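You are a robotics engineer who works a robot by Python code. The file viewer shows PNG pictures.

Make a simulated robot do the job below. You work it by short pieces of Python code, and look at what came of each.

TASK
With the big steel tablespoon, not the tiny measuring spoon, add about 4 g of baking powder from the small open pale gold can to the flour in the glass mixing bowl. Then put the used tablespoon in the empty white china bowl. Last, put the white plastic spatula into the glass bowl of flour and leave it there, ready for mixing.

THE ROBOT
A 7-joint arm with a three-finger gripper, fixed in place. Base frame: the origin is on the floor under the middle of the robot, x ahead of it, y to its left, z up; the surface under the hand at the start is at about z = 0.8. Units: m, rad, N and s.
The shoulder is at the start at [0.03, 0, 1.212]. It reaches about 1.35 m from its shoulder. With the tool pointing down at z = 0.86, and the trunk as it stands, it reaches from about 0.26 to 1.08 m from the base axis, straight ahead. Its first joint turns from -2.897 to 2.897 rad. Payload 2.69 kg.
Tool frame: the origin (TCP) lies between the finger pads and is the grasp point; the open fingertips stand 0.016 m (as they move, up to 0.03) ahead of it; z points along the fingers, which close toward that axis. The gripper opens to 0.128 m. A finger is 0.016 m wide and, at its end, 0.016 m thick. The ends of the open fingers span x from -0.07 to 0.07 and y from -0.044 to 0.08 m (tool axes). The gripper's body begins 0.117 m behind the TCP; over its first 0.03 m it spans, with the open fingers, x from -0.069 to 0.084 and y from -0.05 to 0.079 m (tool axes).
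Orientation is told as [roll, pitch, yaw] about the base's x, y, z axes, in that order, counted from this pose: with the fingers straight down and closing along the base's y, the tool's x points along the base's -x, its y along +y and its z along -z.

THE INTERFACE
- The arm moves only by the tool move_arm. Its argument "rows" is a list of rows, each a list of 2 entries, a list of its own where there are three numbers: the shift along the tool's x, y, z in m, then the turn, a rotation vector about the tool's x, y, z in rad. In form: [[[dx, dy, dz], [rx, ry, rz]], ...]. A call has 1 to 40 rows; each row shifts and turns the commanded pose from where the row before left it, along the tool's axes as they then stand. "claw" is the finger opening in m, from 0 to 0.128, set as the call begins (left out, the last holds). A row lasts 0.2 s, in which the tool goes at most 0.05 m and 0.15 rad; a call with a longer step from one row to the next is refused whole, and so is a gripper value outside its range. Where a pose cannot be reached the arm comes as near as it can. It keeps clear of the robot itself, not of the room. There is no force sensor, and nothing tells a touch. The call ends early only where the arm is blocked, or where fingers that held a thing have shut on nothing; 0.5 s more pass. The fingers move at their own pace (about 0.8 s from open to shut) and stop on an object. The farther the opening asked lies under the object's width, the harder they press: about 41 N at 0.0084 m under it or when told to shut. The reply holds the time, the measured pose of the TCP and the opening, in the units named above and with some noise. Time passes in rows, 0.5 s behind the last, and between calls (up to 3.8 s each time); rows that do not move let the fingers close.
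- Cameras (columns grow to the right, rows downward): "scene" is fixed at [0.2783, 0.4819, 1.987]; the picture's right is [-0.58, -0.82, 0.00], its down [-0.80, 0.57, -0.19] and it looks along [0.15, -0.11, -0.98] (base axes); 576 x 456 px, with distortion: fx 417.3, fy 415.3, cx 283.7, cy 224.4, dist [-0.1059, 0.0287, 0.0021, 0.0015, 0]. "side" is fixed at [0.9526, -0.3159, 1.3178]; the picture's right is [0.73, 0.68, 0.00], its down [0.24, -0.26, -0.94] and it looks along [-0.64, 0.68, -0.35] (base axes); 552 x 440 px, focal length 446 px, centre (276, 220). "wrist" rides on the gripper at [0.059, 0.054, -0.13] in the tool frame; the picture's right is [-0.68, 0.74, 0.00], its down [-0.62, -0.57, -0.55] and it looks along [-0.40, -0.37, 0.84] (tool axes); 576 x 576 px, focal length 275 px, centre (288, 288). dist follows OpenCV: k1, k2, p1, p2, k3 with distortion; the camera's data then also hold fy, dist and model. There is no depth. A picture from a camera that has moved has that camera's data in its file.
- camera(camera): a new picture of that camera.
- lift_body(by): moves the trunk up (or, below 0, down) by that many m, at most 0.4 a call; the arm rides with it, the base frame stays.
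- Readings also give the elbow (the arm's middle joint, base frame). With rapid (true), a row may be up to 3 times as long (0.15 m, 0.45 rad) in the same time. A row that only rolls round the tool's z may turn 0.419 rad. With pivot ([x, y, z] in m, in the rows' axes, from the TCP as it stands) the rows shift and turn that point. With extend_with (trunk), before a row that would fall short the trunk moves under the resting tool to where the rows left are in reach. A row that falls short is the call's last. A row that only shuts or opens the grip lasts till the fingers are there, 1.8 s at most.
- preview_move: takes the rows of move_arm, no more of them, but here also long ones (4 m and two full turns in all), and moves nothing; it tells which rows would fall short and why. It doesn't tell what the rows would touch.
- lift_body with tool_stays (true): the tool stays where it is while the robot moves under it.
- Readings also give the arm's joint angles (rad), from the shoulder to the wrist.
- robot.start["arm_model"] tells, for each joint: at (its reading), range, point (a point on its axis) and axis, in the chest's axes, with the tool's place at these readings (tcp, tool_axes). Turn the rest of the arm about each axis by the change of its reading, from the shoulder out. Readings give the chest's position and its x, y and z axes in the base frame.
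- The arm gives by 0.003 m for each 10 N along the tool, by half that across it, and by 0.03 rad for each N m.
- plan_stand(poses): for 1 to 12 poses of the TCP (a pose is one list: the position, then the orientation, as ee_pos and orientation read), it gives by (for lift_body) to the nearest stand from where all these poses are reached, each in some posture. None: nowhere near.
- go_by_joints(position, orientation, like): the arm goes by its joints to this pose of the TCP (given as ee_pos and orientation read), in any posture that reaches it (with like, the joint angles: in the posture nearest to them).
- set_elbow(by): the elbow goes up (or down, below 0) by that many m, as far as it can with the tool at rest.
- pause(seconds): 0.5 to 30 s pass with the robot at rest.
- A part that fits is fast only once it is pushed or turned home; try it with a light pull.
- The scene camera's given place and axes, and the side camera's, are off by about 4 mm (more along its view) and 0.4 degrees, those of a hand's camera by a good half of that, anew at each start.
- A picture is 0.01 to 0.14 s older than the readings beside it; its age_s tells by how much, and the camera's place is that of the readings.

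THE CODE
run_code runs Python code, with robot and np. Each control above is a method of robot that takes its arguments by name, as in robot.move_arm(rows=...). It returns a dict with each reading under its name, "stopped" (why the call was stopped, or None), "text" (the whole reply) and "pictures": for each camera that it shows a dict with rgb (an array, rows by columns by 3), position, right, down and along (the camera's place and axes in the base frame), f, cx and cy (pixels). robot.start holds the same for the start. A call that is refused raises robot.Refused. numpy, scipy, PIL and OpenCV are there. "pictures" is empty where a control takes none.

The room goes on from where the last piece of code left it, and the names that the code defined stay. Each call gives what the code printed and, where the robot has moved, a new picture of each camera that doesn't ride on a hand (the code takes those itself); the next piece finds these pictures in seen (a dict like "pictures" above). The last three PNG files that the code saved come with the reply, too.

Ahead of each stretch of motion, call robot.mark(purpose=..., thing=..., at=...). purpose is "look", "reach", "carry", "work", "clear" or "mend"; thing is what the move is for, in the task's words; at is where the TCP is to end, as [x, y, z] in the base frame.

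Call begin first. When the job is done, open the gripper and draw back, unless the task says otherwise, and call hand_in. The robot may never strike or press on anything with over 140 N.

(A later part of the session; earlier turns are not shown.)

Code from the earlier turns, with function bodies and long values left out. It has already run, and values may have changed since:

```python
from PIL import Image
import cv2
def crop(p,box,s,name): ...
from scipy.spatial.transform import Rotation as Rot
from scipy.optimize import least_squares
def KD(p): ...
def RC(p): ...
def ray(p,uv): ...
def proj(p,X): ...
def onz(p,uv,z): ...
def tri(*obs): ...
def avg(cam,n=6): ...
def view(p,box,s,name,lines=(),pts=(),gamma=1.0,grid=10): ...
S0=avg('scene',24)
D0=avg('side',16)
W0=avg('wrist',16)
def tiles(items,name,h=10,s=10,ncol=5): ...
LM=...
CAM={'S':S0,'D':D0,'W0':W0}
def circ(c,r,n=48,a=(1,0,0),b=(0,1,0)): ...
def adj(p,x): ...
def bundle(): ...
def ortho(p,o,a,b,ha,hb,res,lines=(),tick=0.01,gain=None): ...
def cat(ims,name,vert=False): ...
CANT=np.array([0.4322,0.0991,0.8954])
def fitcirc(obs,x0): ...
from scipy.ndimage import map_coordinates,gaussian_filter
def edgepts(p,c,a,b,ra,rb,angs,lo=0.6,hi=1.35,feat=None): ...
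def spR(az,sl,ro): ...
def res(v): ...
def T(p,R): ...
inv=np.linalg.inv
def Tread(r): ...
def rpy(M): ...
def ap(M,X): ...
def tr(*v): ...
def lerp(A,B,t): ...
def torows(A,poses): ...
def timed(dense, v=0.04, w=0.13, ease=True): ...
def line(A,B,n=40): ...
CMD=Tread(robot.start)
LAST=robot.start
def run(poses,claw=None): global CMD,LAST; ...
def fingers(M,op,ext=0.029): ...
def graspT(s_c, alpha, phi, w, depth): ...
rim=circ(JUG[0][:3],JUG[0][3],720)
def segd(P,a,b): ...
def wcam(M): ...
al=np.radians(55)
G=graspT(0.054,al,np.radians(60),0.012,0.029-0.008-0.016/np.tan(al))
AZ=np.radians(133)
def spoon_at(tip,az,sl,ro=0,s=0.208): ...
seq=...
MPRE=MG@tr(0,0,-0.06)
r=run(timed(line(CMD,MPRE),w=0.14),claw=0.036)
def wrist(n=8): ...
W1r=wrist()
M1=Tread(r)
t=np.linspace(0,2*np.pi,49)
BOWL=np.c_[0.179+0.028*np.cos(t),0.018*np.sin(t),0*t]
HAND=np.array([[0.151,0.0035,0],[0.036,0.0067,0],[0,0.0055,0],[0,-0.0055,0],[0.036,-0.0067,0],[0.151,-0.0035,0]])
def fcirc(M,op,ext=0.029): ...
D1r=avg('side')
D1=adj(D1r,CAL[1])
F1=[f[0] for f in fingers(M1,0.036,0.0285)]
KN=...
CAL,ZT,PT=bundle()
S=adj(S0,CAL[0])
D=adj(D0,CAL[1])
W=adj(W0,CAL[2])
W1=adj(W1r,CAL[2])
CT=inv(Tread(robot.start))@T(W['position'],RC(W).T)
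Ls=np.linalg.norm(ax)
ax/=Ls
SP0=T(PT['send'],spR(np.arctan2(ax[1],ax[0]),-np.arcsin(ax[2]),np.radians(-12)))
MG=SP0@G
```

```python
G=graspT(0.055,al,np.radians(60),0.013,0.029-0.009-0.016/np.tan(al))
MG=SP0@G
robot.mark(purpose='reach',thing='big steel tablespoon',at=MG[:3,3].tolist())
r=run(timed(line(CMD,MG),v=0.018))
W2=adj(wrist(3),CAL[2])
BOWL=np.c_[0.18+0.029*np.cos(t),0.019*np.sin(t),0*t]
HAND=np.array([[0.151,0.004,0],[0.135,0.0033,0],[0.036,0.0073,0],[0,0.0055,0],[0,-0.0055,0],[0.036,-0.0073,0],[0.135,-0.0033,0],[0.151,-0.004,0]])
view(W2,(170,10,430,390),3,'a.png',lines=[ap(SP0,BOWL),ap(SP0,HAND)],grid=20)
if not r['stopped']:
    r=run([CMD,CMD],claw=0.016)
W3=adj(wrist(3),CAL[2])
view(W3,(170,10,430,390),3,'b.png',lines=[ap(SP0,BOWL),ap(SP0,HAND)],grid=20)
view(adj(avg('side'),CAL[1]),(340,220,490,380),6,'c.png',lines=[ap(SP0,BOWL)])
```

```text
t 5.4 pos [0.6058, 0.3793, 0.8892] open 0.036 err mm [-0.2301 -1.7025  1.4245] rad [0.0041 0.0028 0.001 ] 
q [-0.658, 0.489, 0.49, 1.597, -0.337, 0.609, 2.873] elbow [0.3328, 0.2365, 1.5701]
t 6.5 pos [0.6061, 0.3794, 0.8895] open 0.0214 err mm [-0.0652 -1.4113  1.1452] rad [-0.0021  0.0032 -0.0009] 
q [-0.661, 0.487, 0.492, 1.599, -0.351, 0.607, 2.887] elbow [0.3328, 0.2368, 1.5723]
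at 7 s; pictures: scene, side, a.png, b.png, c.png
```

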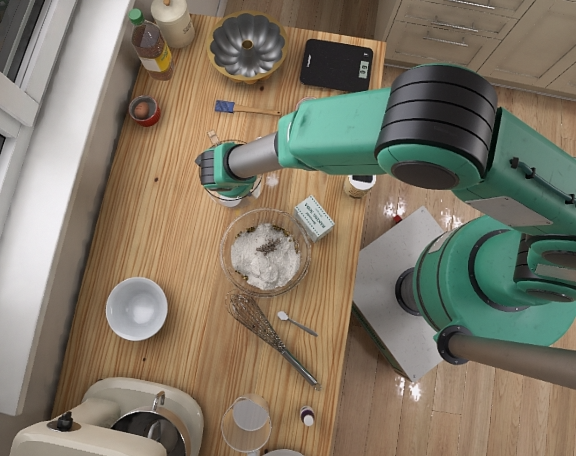

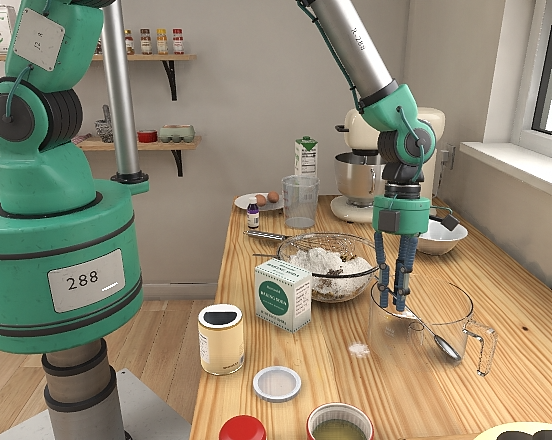

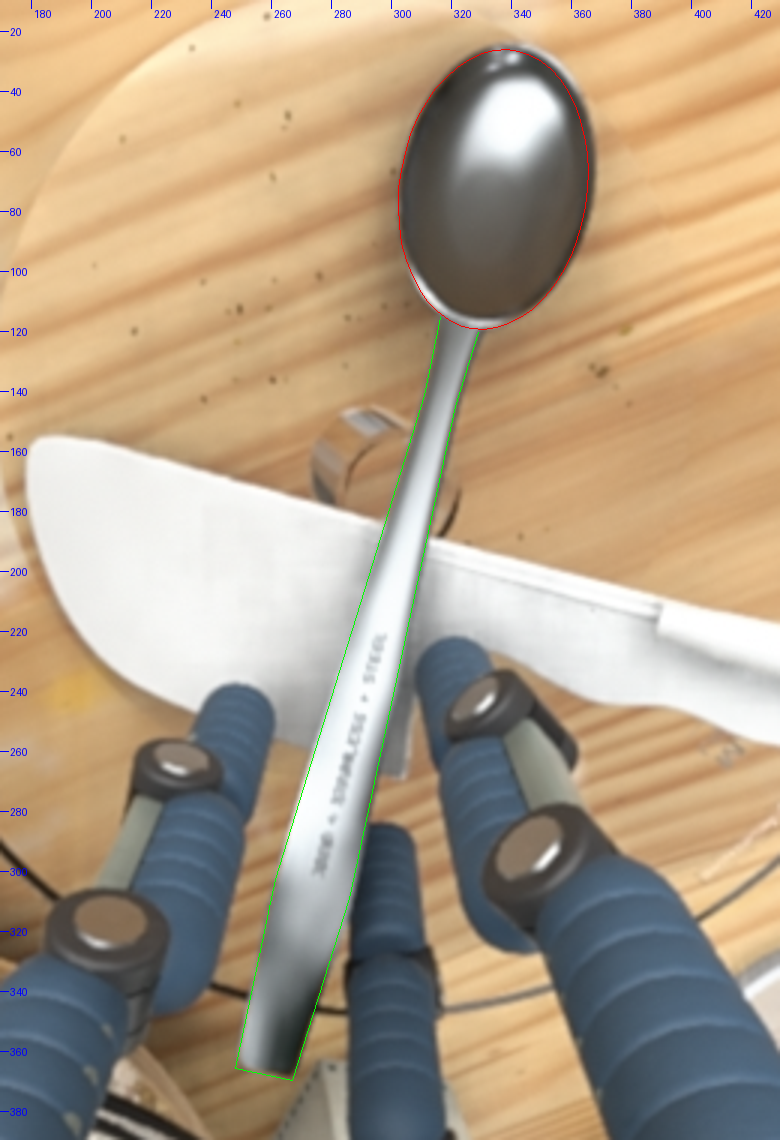

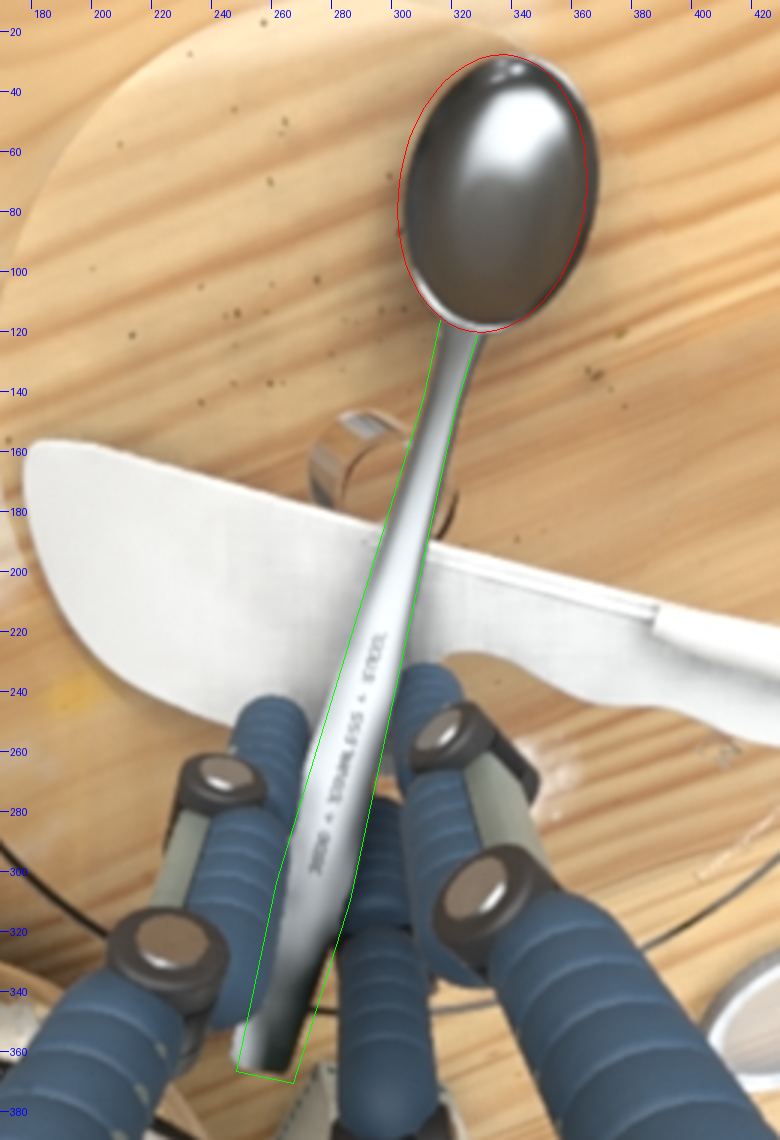

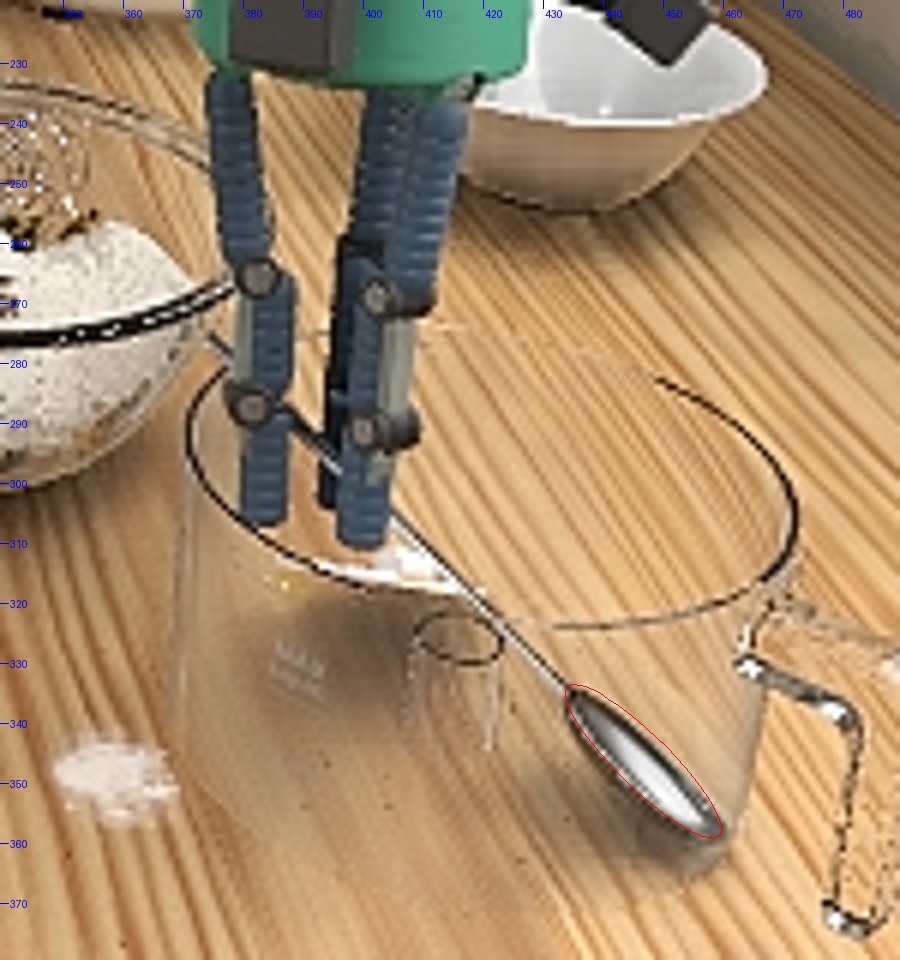

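```python
CANT=np.array([0.431,0.0988,0.8952])
U=np.array([np.cos(AZ),np.sin(AZ),0]);V=np.array([-np.sin(AZ),np.cos(AZ),0]);Z=np.array([0,0,1.])
print('cam in spoon',(G@CT)[:3,3])
def bez(Ms,n=60):
    out=[]
    for t_ in np.linspace(0,1,n):
        L=list(Ms)
        while len(L)>1: L=[lerp(a,b,t_) for a,b in zip(L[:-1],L[1:])]
        out.append(L[0])
    return out
ML=spoon_at(CANT+0.018*U-0.045*V+0.035*Z,AZ,np.radians(42))@G
A=tr(-0.005,0,0.09)@CMD
path=line(CMD,A)+bez([A,tr(-0.003,0,0.07)@A,tr(0,0,0.07)@lerp(A,ML,0.3),ML])[1:]
ps=timed(path,v=0.035,w=0.13)
for m in ps[::2]: print(ap(m@inv(G),[0.208,0,0]),m[:3,3])
print(len(ps),proj(wcam(ML),[CANT,CANT-0.07*Z,CANT+0.012*U,CANT-0.028*V]))
print(robot.preview_move(rows=torows(CMD,ps))['text'])
```

```text
cam in spoon [0.0399 0.019  0.1568]
[0.7392 0.3891 0.8163] [0.6067 0.3792 0.9023]
[0.736  0.3891 0.8736] [0.6035 0.3792 0.9596]
[0.7268 0.3865 0.9338] [0.5974 0.3629 1.0219]
[0.7056 0.3786 0.9495] [0.5891 0.3255 1.0424]
[0.6775 0.3665 0.9524] [0.581  0.288  1.0503]
[0.6437 0.3484 0.9508] [0.573  0.2506 1.0533]
[0.6056 0.3232 0.9473] [0.5649 0.2132 1.0535]
[0.5653 0.29   0.9428] [0.5567 0.1758 1.0521]
[0.5248 0.2486 0.9382] [0.5485 0.1384 1.0493]
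[0.4863 0.1992 0.9339] [0.5403 0.101  1.0457]
[0.4571 0.1525 0.9308] [0.5334 0.0698 1.0421]
22 [[269.2408  40.7433]
 [276.3932  44.5215]
 [273.6899  18.4033]
 [306.0852  55.9865]]
every row is in reach
at 7 s; pictures: scene, side
```

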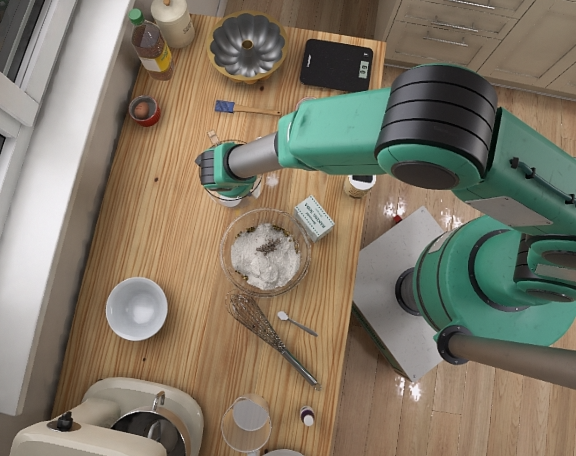

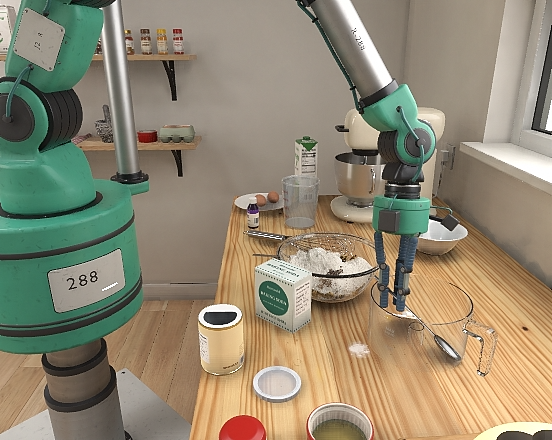

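```python
ML=spoon_at(CANT+0.016*U-0.042*V+0.035*Z,AZ,np.radians(42),np.radians(3))@G
A=tr(-0.005,0,0.095)@CMD
path=line(CMD,A)+bez([A,tr(-0.003,0,0.07)@A,tr(0,0,0.09)@lerp(A,ML,0.35),ML])[1:]
robot.mark(purpose='carry',thing='big steel tablespoon to the can of baking powder',at=ML[:3,3].tolist())
r=run(timed(path,v=0.035,w=0.13))
W4r=wrist(16);W4=adj(W4r,CAL[2]);D4=adj(avg('side'),CAL[1]);S4=adj(avg('scene'),CAL[0])
def Mof(w): return T(w['position'],RC(w).T)@inv(CT)
M4=Mof(W4);print(M4[:3,3])
def canlines(c=None):
    c=CANT if c is None else c
    a=np.linspace(np.arccos(CH/RO),2*np.pi-np.arccos(CH/RO),40)
    op=c+RO*(np.outer(np.cos(a),U)+np.outer(np.sin(a),V))
    return [circ(c,0.0375),np.r_[op,op[:1]]]
RO=0.028;CH=0.012
SP=M4@inv(G)
view(W4,(190,0,400,150),6,'a.png',lines=[ap(SP,BOWL),ap(SP,HAND)]+canlines())
view(D4,(180,150,360,390),4.5,'b.png',lines=[ap(SP,BOWL),ap(SP,HAND)]+canlines())
view(W4,(220,0,320,110),9,'c.png',gamma=0.6)
```

```text
t 11.3 pos [0.5313, 0.0618, 1.0411] open 0.0214 err mm [-0.0734  1.6115 -0.189 ] rad [ 0.0002 -0.0031  0.0034] 
q [-0.19, 0.038, 0.429, 2.086, -0.236, 0.569, 0.197] elbow [0.2014, 0.0329, 1.7158]
[0.5324 0.0606 1.0407]
at 11 s; pictures: scene, side, a.png, b.png, c.png
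```

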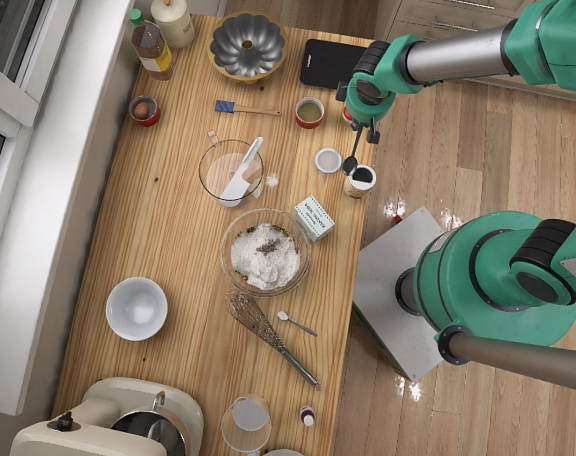

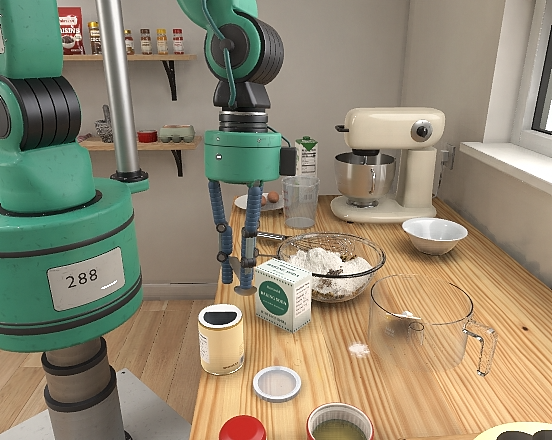

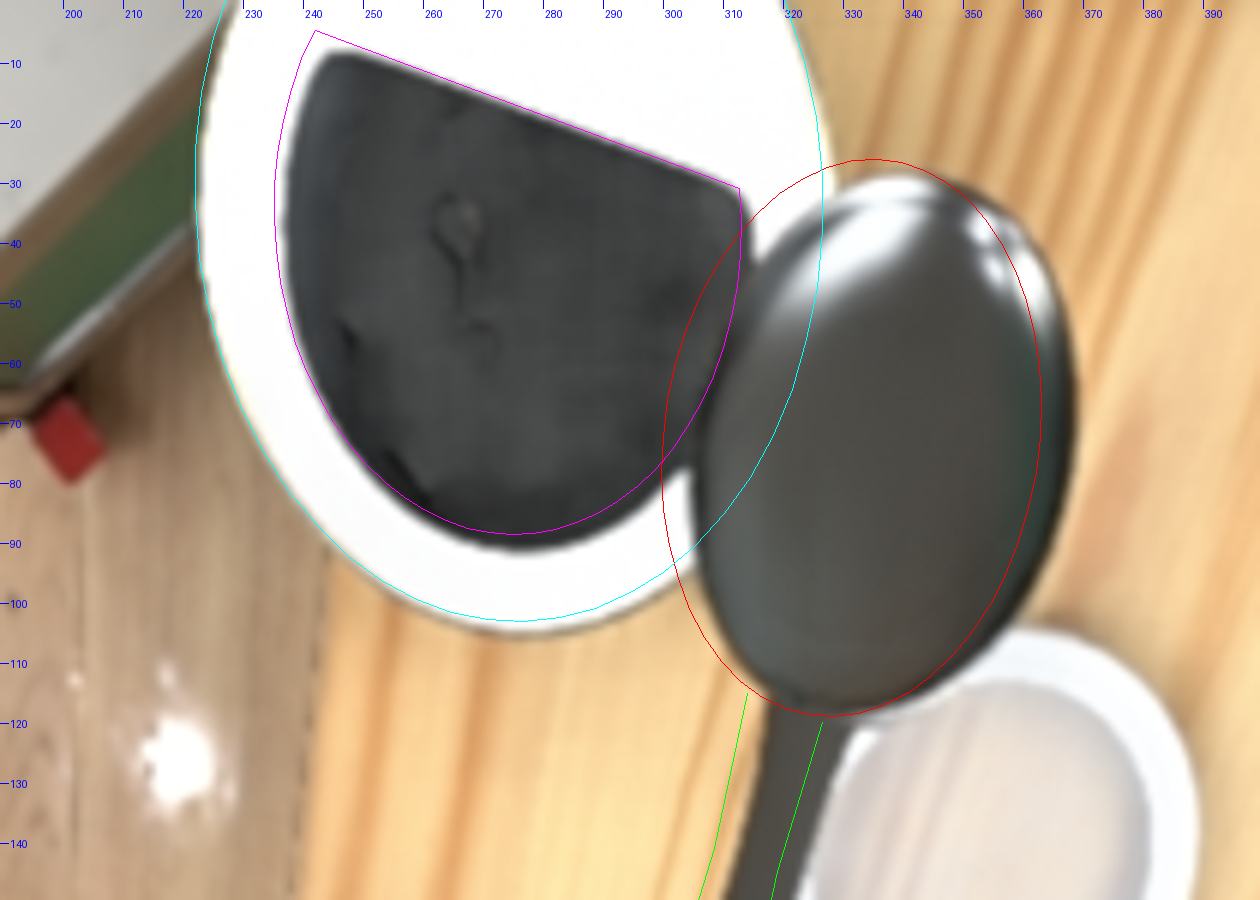

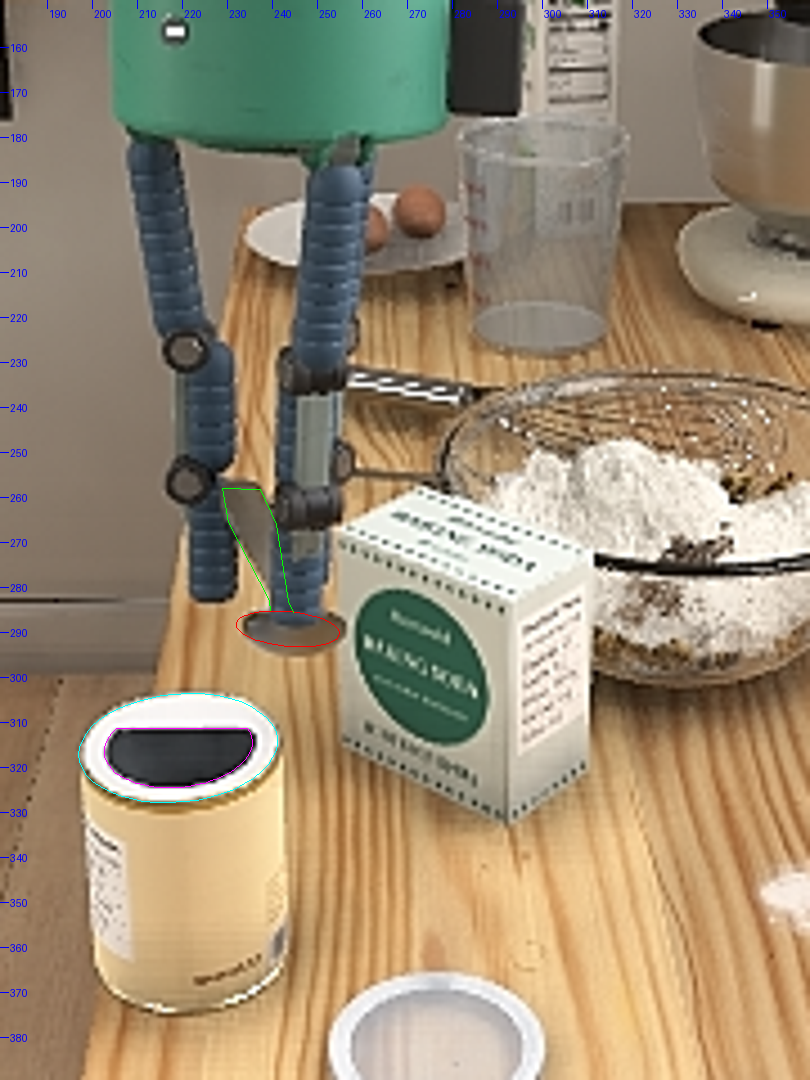

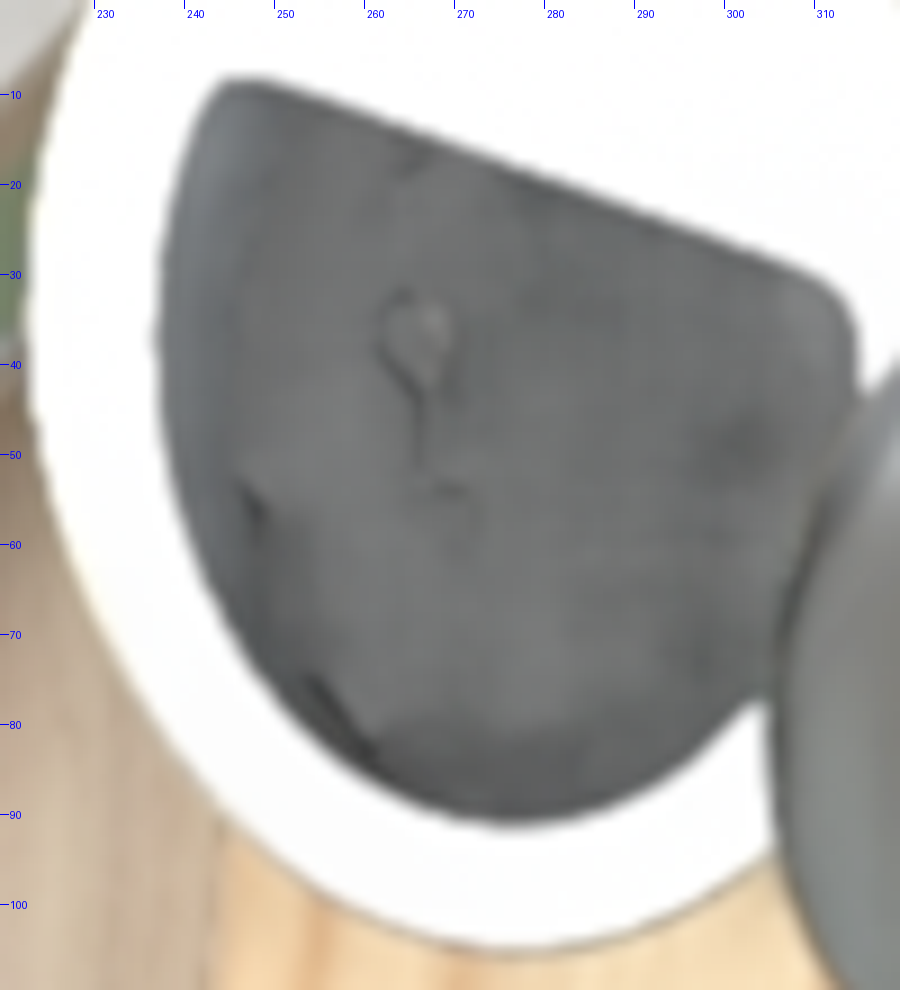

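```python
W4r=wrist(40);W4=adj(W4r,CAL[2]);M4=Mof(W4)
def avg(cam,n=6):
    ps=[robot.camera(camera=cam)['pictures'][cam] for i in range(n)]
    p=dict(ps[0]); p['f32']=np.mean([q['rgb'].astype(float) for q in ps],0); p['rgb']=p['f32'].round().astype(np.uint8)
    return p
S4r=avg('scene',40);S4=adj(S4r,CAL[0]);D4r=avg('side',24);D4=adj(D4r,CAL[1])
def stretch(p,lo,hi):
    q=dict(p);q['rgb']=np.clip((p['f32']-lo)/(hi-lo)*255,0,255).astype(np.uint8);return q
view(stretch(W4,40,85),(220,0,320,110),9,'a.png')
rowsim=[]
for d in (0.04,0.055,0.07,0.085):
    cat([ortho(q,CANT-d*Z,-V,U,(-.04,.04),(-.04,.04),0.00022) for q in (stretch(W4,40,85),stretch(S4,30,55))],'t.png',True);rowsim.append(Image.open('t.png').copy())
cat(rowsim,'b.png')
import os;os.remove('t.png')
view(stretch(D4,30,90),(195,280,260,332),16,'c.png',grid=5)
print(robot.camera(camera='side')['text'])
```

```text
taken
at 11 s; pictures: a.png, b.png, c.png
```

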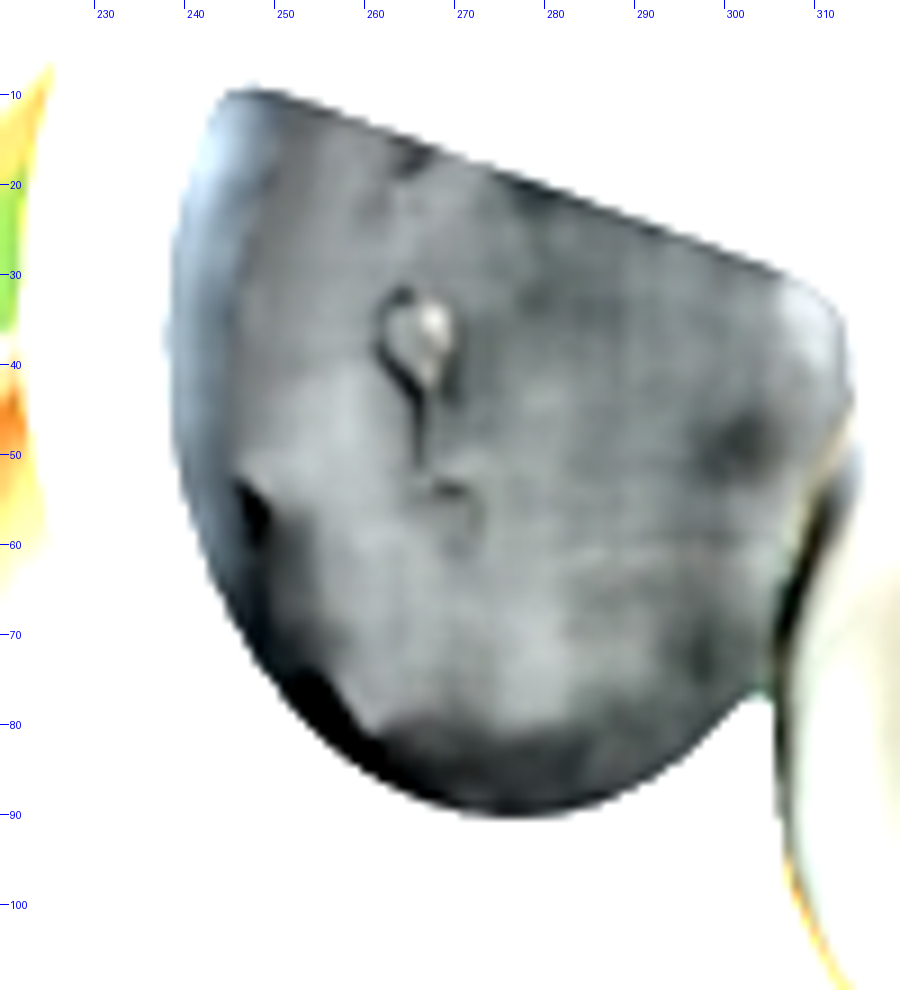

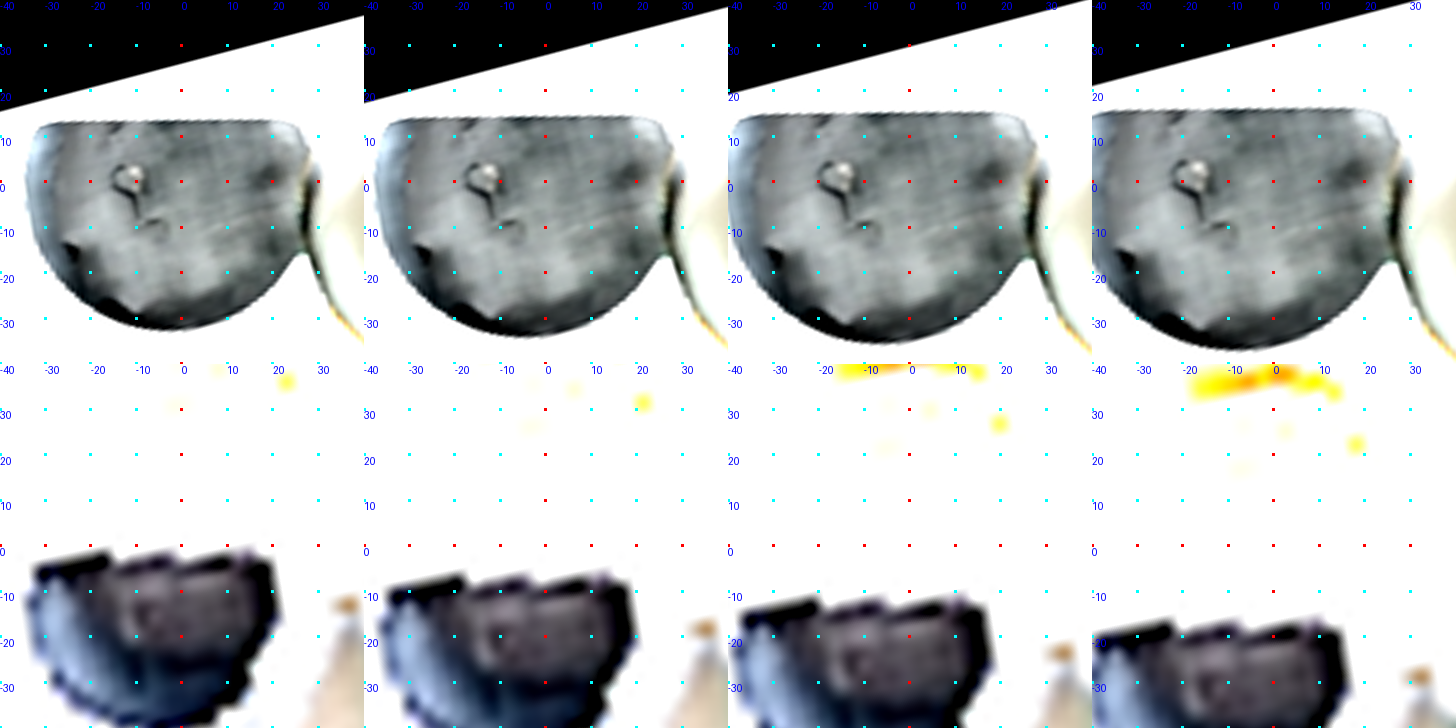

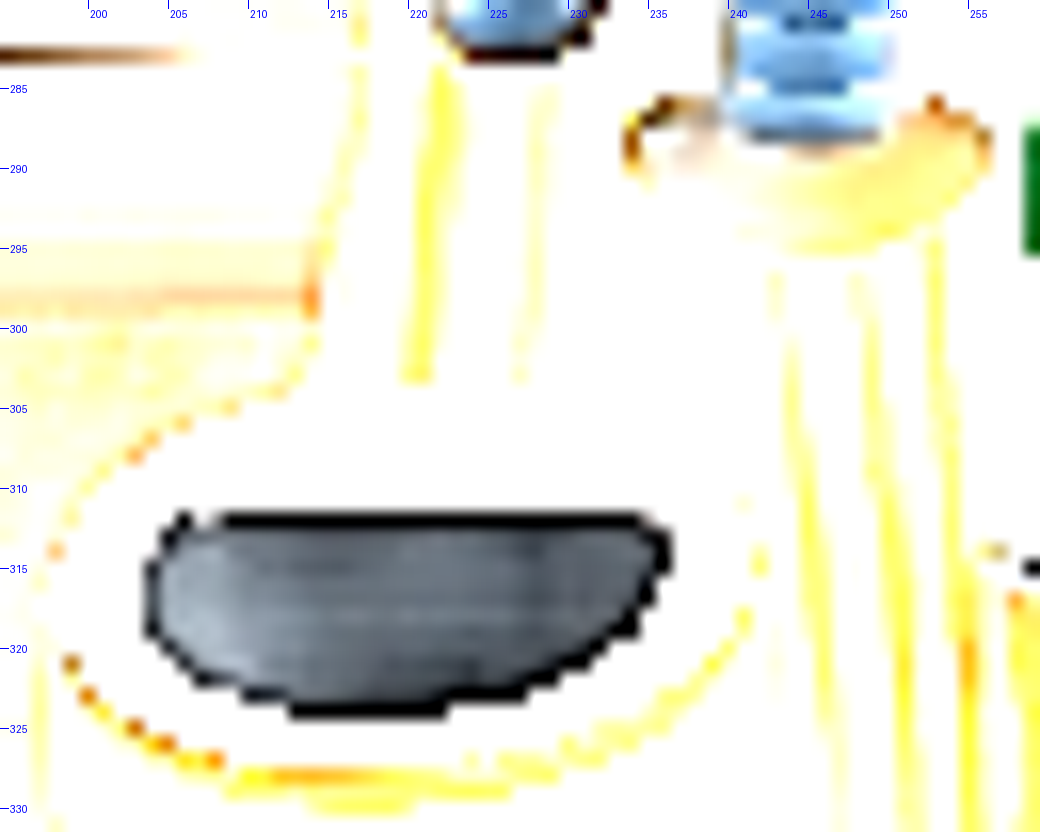

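```python
def edges(p,X,Nrm,rng=0.003,n=61):
    im=p['f32'] if 'f32' in p else p['rgb'].astype(float);out=[];st=[]
    for x,nn in zip(X,Nrm):
        uv=proj(p,x+np.outer(np.linspace(-rng,rng,n),nn))
        v=np.array([map_coordinates(im[...,c],[uv[:,1],uv[:,0]],order=3,mode='nearest') for c in range(3)])
        g=np.linalg.norm(np.gradient(v,axis=1),axis=0);i=np.argmax(g[2:-2])+2;out.append(uv[i]);st.append(g[i])
    return np.array(out),np.array(st)
def dT(v): return tr(0.1,0,0)@T(v[:3],Rot.from_rotvec(v[3:6]).as_matrix())@tr(-0.1,0,0)
H=inv(G)@dT(np.array([0,-0.0008,0,np.radians(-5),0,-0.021]))
ims=[]
for p,sp in ((W2,SP0),(W4,M4@H),(S4,M4@H)):
    ims.append(ortho(p,sp[:3,3],sp[:3,0],sp[:3,1],(-.01,.22),(-.024,.024),0.00016,lines=[BOWL[:,:2],HAND[:,:2]]))
cat(ims,'a.png',True)
def bowlpts(h=0.009):
    out=[]
    for ph in np.radians([0,15,30,45,60,75,90]):
        out.append(np.c_[0.18+0.029*np.cos(t)*np.cos(ph),0.019*np.sin(t)*np.cos(ph),0*t-h*np.sin(ph)])
    return np.vstack(out)
def sil(p,sp,h=0.009):
    X=ap(sp,bowlpts(h));i=cv2.convexHull(proj(p,X).astype(np.float32),returnPoints=False).ravel();return X[np.r_[i,i[0]]]
view(D4,(215,248,265,302),18,'b.png',lines=[sil(D4,M4@H),ap(M4@H,HAND)]+fcirc(M4,0.0214,0.0285),grid=5)
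a=np.radians(np.r_[75:215:8]);dirs=np.outer(np.cos(a),U)+np.outer(np.sin(a),V)
for rr in (0.028,0.0375):
    uv,st=edges(W4,CANT+rr*dirs,dirs)
    uv=np.r_[uv,[(314.8,39)] if rr<0.03 else [(328,27),(321.8,2)]]
    X=np.array([onz(W4,q,CANT[2]) for q in uv]);s=least_squares(lambda v:np.linalg.norm(X[:,:2]-v[:2],axis=1)-v[2],[*CANT[:2],rr],loss='soft_l1',f_scale=0.0003);print(s.x,np.std(s.fun))
uv,st=edges(W4,CANT+0.012*U+np.outer(np.linspace(-.018,.018,8),V),[U]*8);X=np.array([onz(W4,q,CANT[2]) for q in uv])-np.r_[s.x[:2],CANT[2]];print(X@U,X@V)
print((inv(CMD)@M4)[:3,3],Rot.from_matrix((inv(CMD)@M4)[:3,:3]).as_rotvec())
```

```text
[0.433  0.0989 0.0282] 5.9658448571299385e-05
[0.432  0.0991 0.0377] 0.00025325477818241744
[0.0125 0.0124 0.0124 0.0123 0.0123 0.0122 0.0122 0.012 ] [-0.017  -0.0119 -0.0068 -0.0016  0.0035  0.0087  0.0138  0.019 ]
[-0.001   0.0003  0.0004] [-0.0002 -0.0056  0.0018]
at 11 s; pictures: a.png, b.png
```

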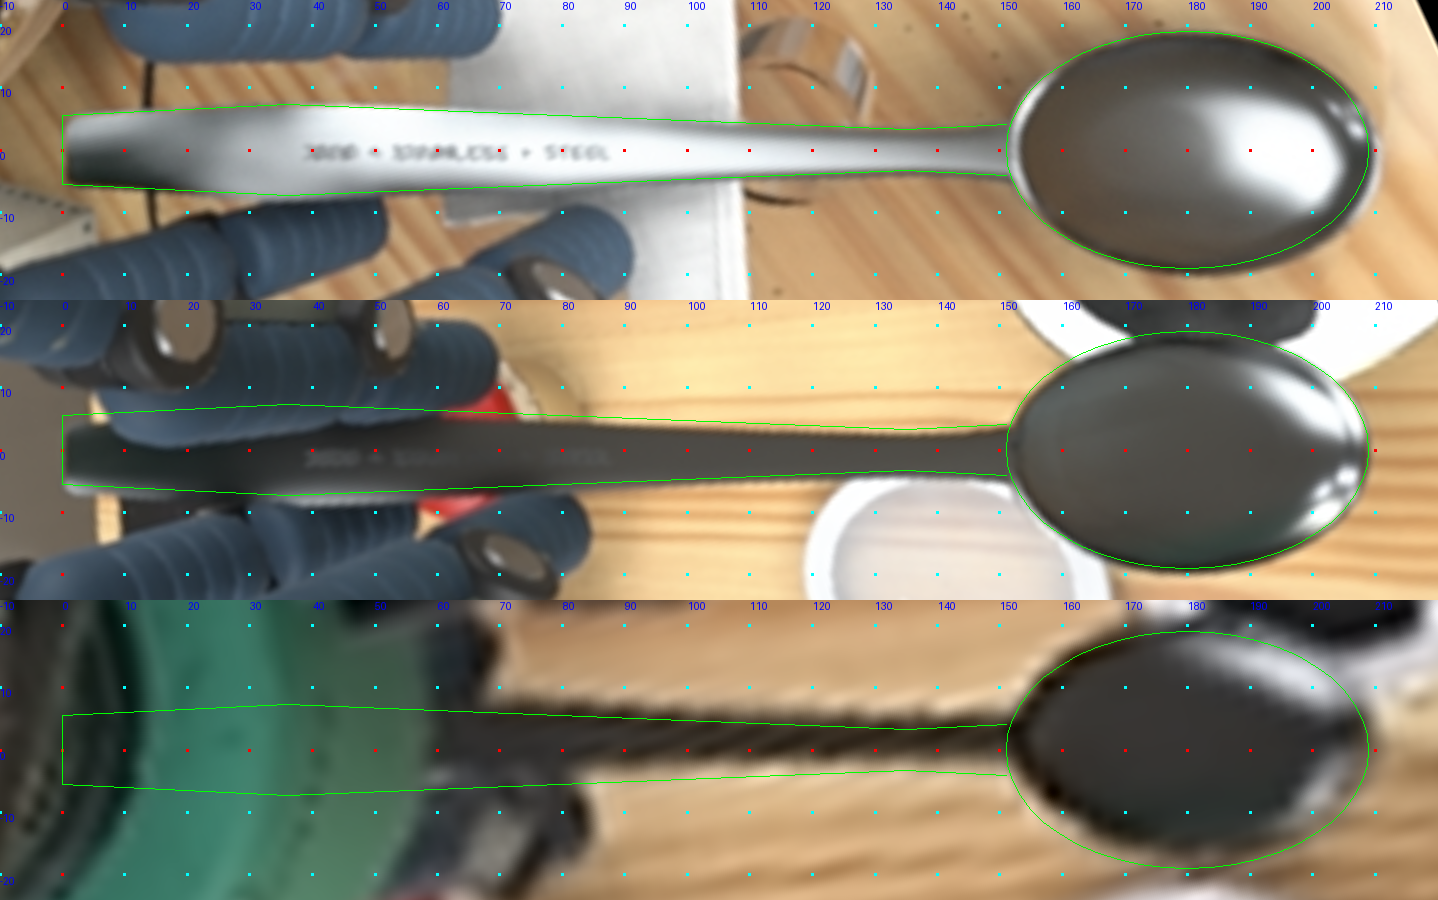

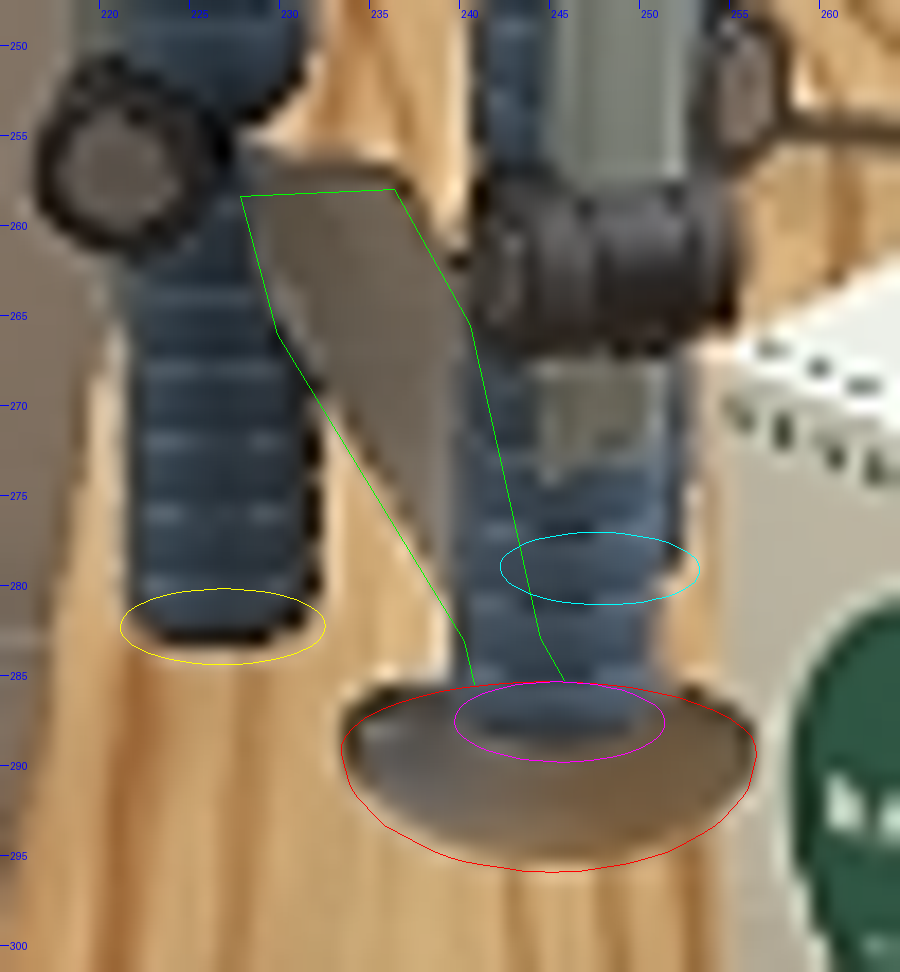

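```python
CANT=np.array([0.432,0.099,0.8952])
H=H@tr(0,-0.0004,0.0006)
TIP=0.209
def inCan(u,d,sl,v=0,ro=0): return spoon_at(CANT+u*1e-3*U+v*1e-3*V-d*1e-3*Z,AZ,np.radians(sl),np.radians(ro),TIP)
ME=inCan(-13,-12,58)@inv(H)
robot.mark(purpose='carry',thing='big steel tablespoon to the can of baking powder',at=ME[:3,3].tolist())
r=run(timed(line(CMD,ME),v=0.025,w=0.1))
W5=adj(wrist(30),CAL[2]);M5=Mof(W5);D5=adj(avg('side'),CAL[1])
view(W5,(250,0,420,150),6,'a.png',lines=[ap(M5@H,BOWL),ap(M5@H,HAND)]+canlines())
view(stretch(W5,35,85),(270,0,400,110),8,'b.png')
view(D5,(185,230,265,335),9,'c.png',lines=[sil(D5,M5@H)]+canlines())
```

```text
t 12.7 pos [0.5003, 0.0372, 1.0458] open 0.0214 err mm [-2.0916  1.2815 -0.7789] rad [ 0.0011 -0.0023 -0.0028] 
q [-0.309, -0.11, 0.571, 2.143, -0.782, 0.581, 0.801] elbow [0.1559, 0.0388, 1.7173]
at 13 s; pictures: scene, side, a.png, b.png, c.png
```

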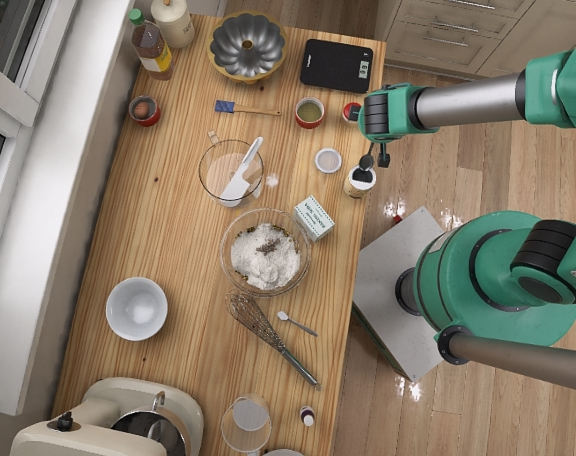

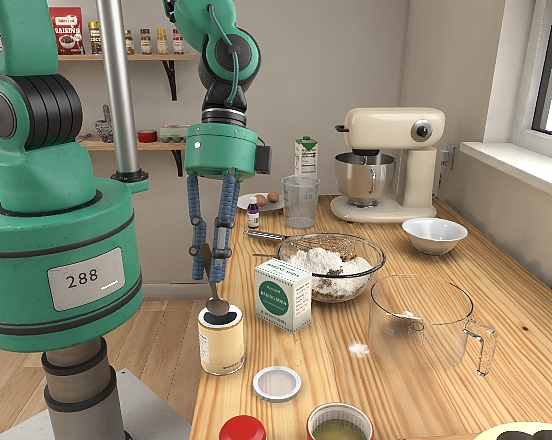

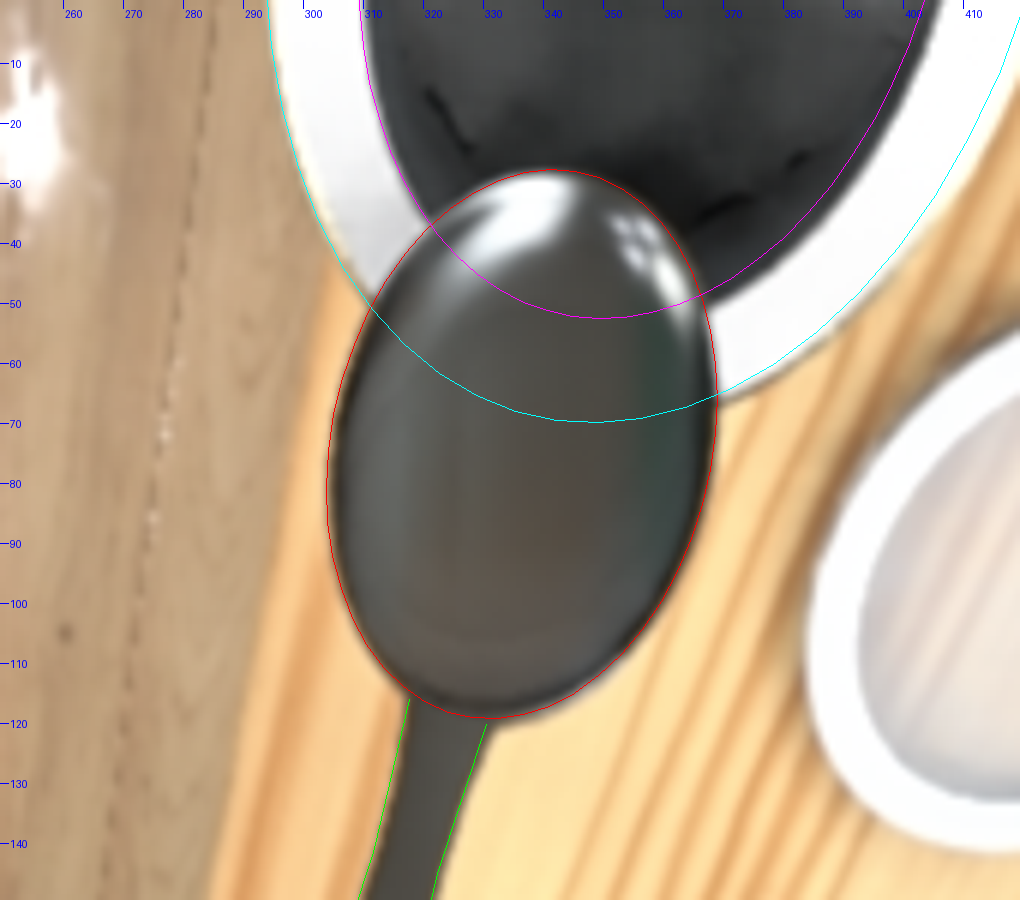

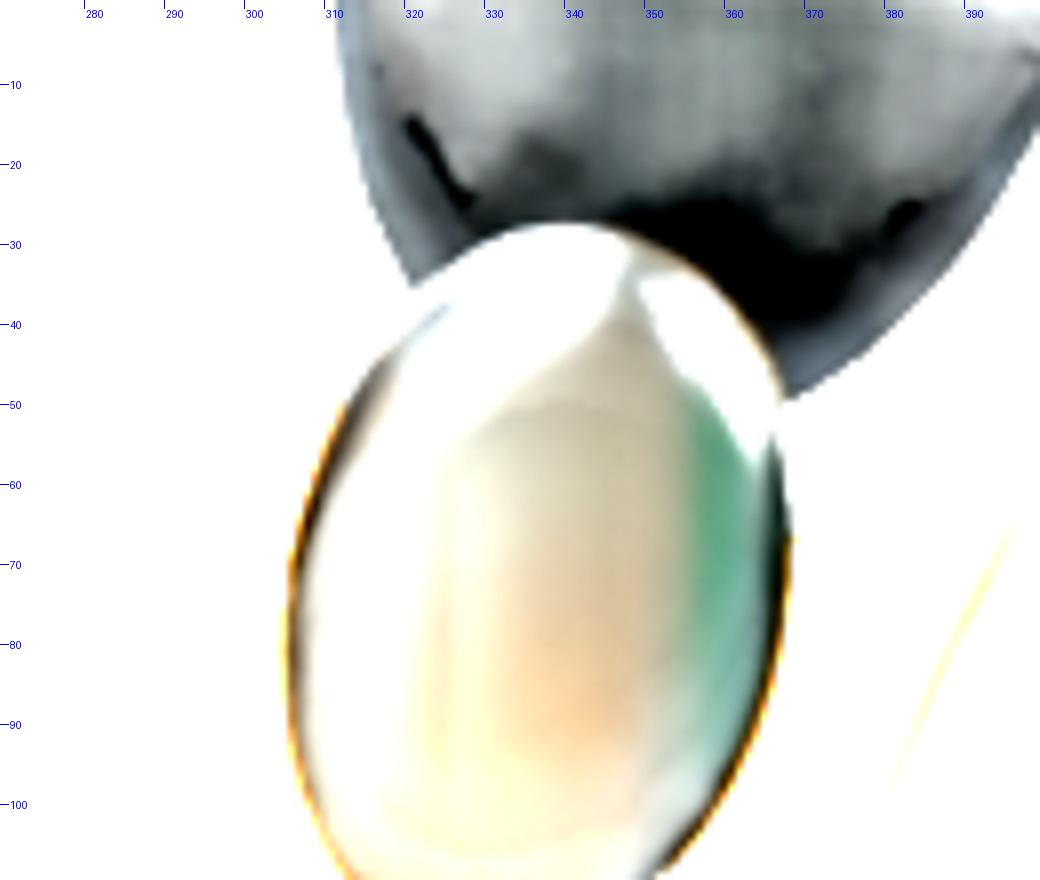

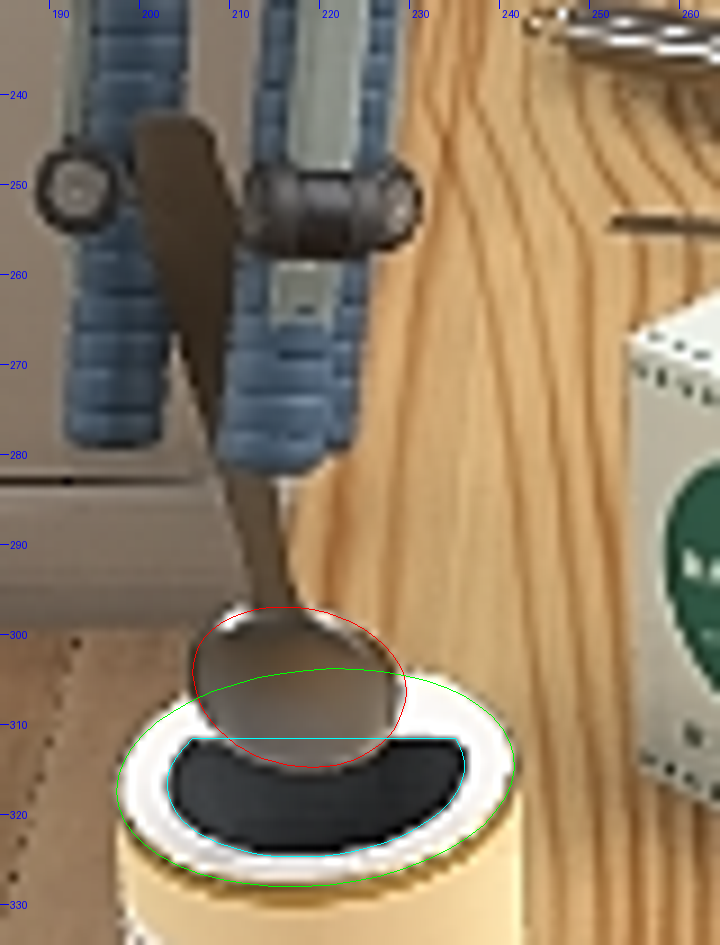

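```python
def uvd(X): X=np.array(X)-CANT;return np.array([X@U,X@V,-X@Z])*1000
for a_,b_ in [((254.5,75.5),(321,14.5)),((260,82.5),(328,24.5))]:
    X,e=tri((W4,a_),(W5,b_));print(uvd(X),e)
rowsim=[]
for d in (0.05,0.06,0.07,0.08):
    a_,b_=[ortho(q,CANT-d*Z,-V,U,(-.04,.04),(-.04,.02),0.00022) for q in (stretch(W4,40,85),stretch(W5,35,85))]
    o=Image.new('RGB',(a_.width,2*a_.height));o.paste(a_,(0,0));o.paste(b_,(0,a_.height));rowsim.append(o)
cat(rowsim,'b.png')
print('cmd vs meas',(inv(CMD)@M5)[:3,3],Rot.from_matrix((inv(CMD)@M5)[:3,:3]).as_rotvec(),'tip',uvd(ap(M5@H,[TIP,0,0])))
print([robot.camera(camera='wrist')['pictures']['wrist']['position'] for i in range(4)],robot.camera(camera='wrist').keys())
print(LAST['text'])
ss=np.linspace(0.03,0.151,120);hw=np.interp(ss,[0,0.036,0.135,0.151],[0.0055,0.0073,0.0033,0.004])
tt=np.linspace(0,2*np.pi,90)
SPTS=np.vstack([np.c_[0.18+0.029*np.cos(tt)*np.cos(ph),0.019*np.sin(tt)*np.cos(ph),0*tt-0.009*np.sin(ph)] for ph in np.radians(np.arange(0,91,6))]+[np.c_[ss,sg*hw,0*ss+z_] for sg in(-1,1) for z_ in(-0.0015,0.0015)])
def clr(sp):
    u,v,d=uvd(ap(sp,SPTS));rr=np.hypot(u,v)
    ins=np.minimum(28-rr,12-u);hz=np.maximum(ins,rr-37.7);vz=np.maximum(-d,d-3)
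    top=np.where((hz>0)|(vz>0),np.hypot(np.maximum(hz,0),np.maximum(vz,0)),np.maximum(hz,vz))
    wall=(35-rr[d>0]).min() if (d>0).any() else 99
    return round(float(top[u<8].min()),1),round(float(top[u>=8].min()),1) if (u>=8).any() else 99,round(float(wall),1)
for d in (86,80,70,60,50,40,30,25,20,15,10,5,0):
    best=None
    for sl in np.arange(10,70,1.):
        ok=[(min(clr(inCan(u,d,sl))),u) for u in np.arange(-2,33,1.)];c,u=max(ok)
        if c>=3: best=(d,sl,u,clr(inCan(u,d,sl)));break
    print(best)
```

```text
[-27.8509  21.4984  70.7285] [0.0005, 0.0005]
[-30.9313  14.0101  63.9806] [0.0008, 0.0008]
cmd vs meas [-0.0027  0.0006 -0.0008] [-0.001  -0.0033 -0.0063] tip [-13.7089  -2.2041 -12.8328]
[array([0.409 , 0.119 , 1.1365]), array([0.409 , 0.119 , 1.1365]), array([0.409 , 0.119 , 1.1365]), array([0.409 , 0.119 , 1.1365])] dict_keys(['stopped', 'text', 'taken', 'pictures'])
time: 12.7
ee_pos: [0.5003, 0.0372, 1.0458]
orientation: [-0.386, -0.142, 0.208]
opening: 0.0214
joint angles: [-0.309, -0.11, 0.571, 2.143, -0.782, 0.581, 0.801]
elbow: [0.1559, 0.0388, 1.7173]
joints allow a turn about the tool's z of: [2.443, -3.84]
trunk travel left (down, up): [-0.159, 0.191]
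chest position: [0.0002, -0.0001, 1.2163]
chest axes: [[1.0, 0.0004, -0.0002], [-0.0004, 1.0, -0.0001], [0.0002, 0.0001, 1.0]]
(86, np.float64(58.0), np.float64(32.0), (3.5, 45.7, 3.0))
(80, np.float64(56.0), np.float64(32.0), (3.2, 42.1, 3.0))
(70, np.float64(53.0), np.float64(31.0), (3.3, 37.9, 4.0))
(60, np.float64(49.0), np.float64(31.0), (3.5, 31.1, 4.0))
(50, np.float64(44.0), np.float64(31.0), (3.4, 26.0, 4.0))
(40, np.float64(38.0), np.float64(31.0), (3.2, 19.8, 4.0))
(30, np.float64(31.0), np.float64(31.0), (3.1, 13.9, 4.0))
(25, np.float64(27.0), np.float64(32.0), (3.4, 10.6, 3.0))
(20, np.float64(23.0), np.float64(32.0), (3.4, 7.9, 3.0))
(15, np.float64(19.0), np.float64(31.0), (3.5, 5.2, 4.0))
(10, np.float64(24.0), np.float64(20.0), (3.6, 3.2, 13.1))
(5, np.float64(26.0), np.float64(9.0), (3.0, 3.6, 13.4))
(0, np.float64(19.0), np.float64(9.0), (3.2, 3.0, 16.5))
at 13 s; pictures: b.png
```

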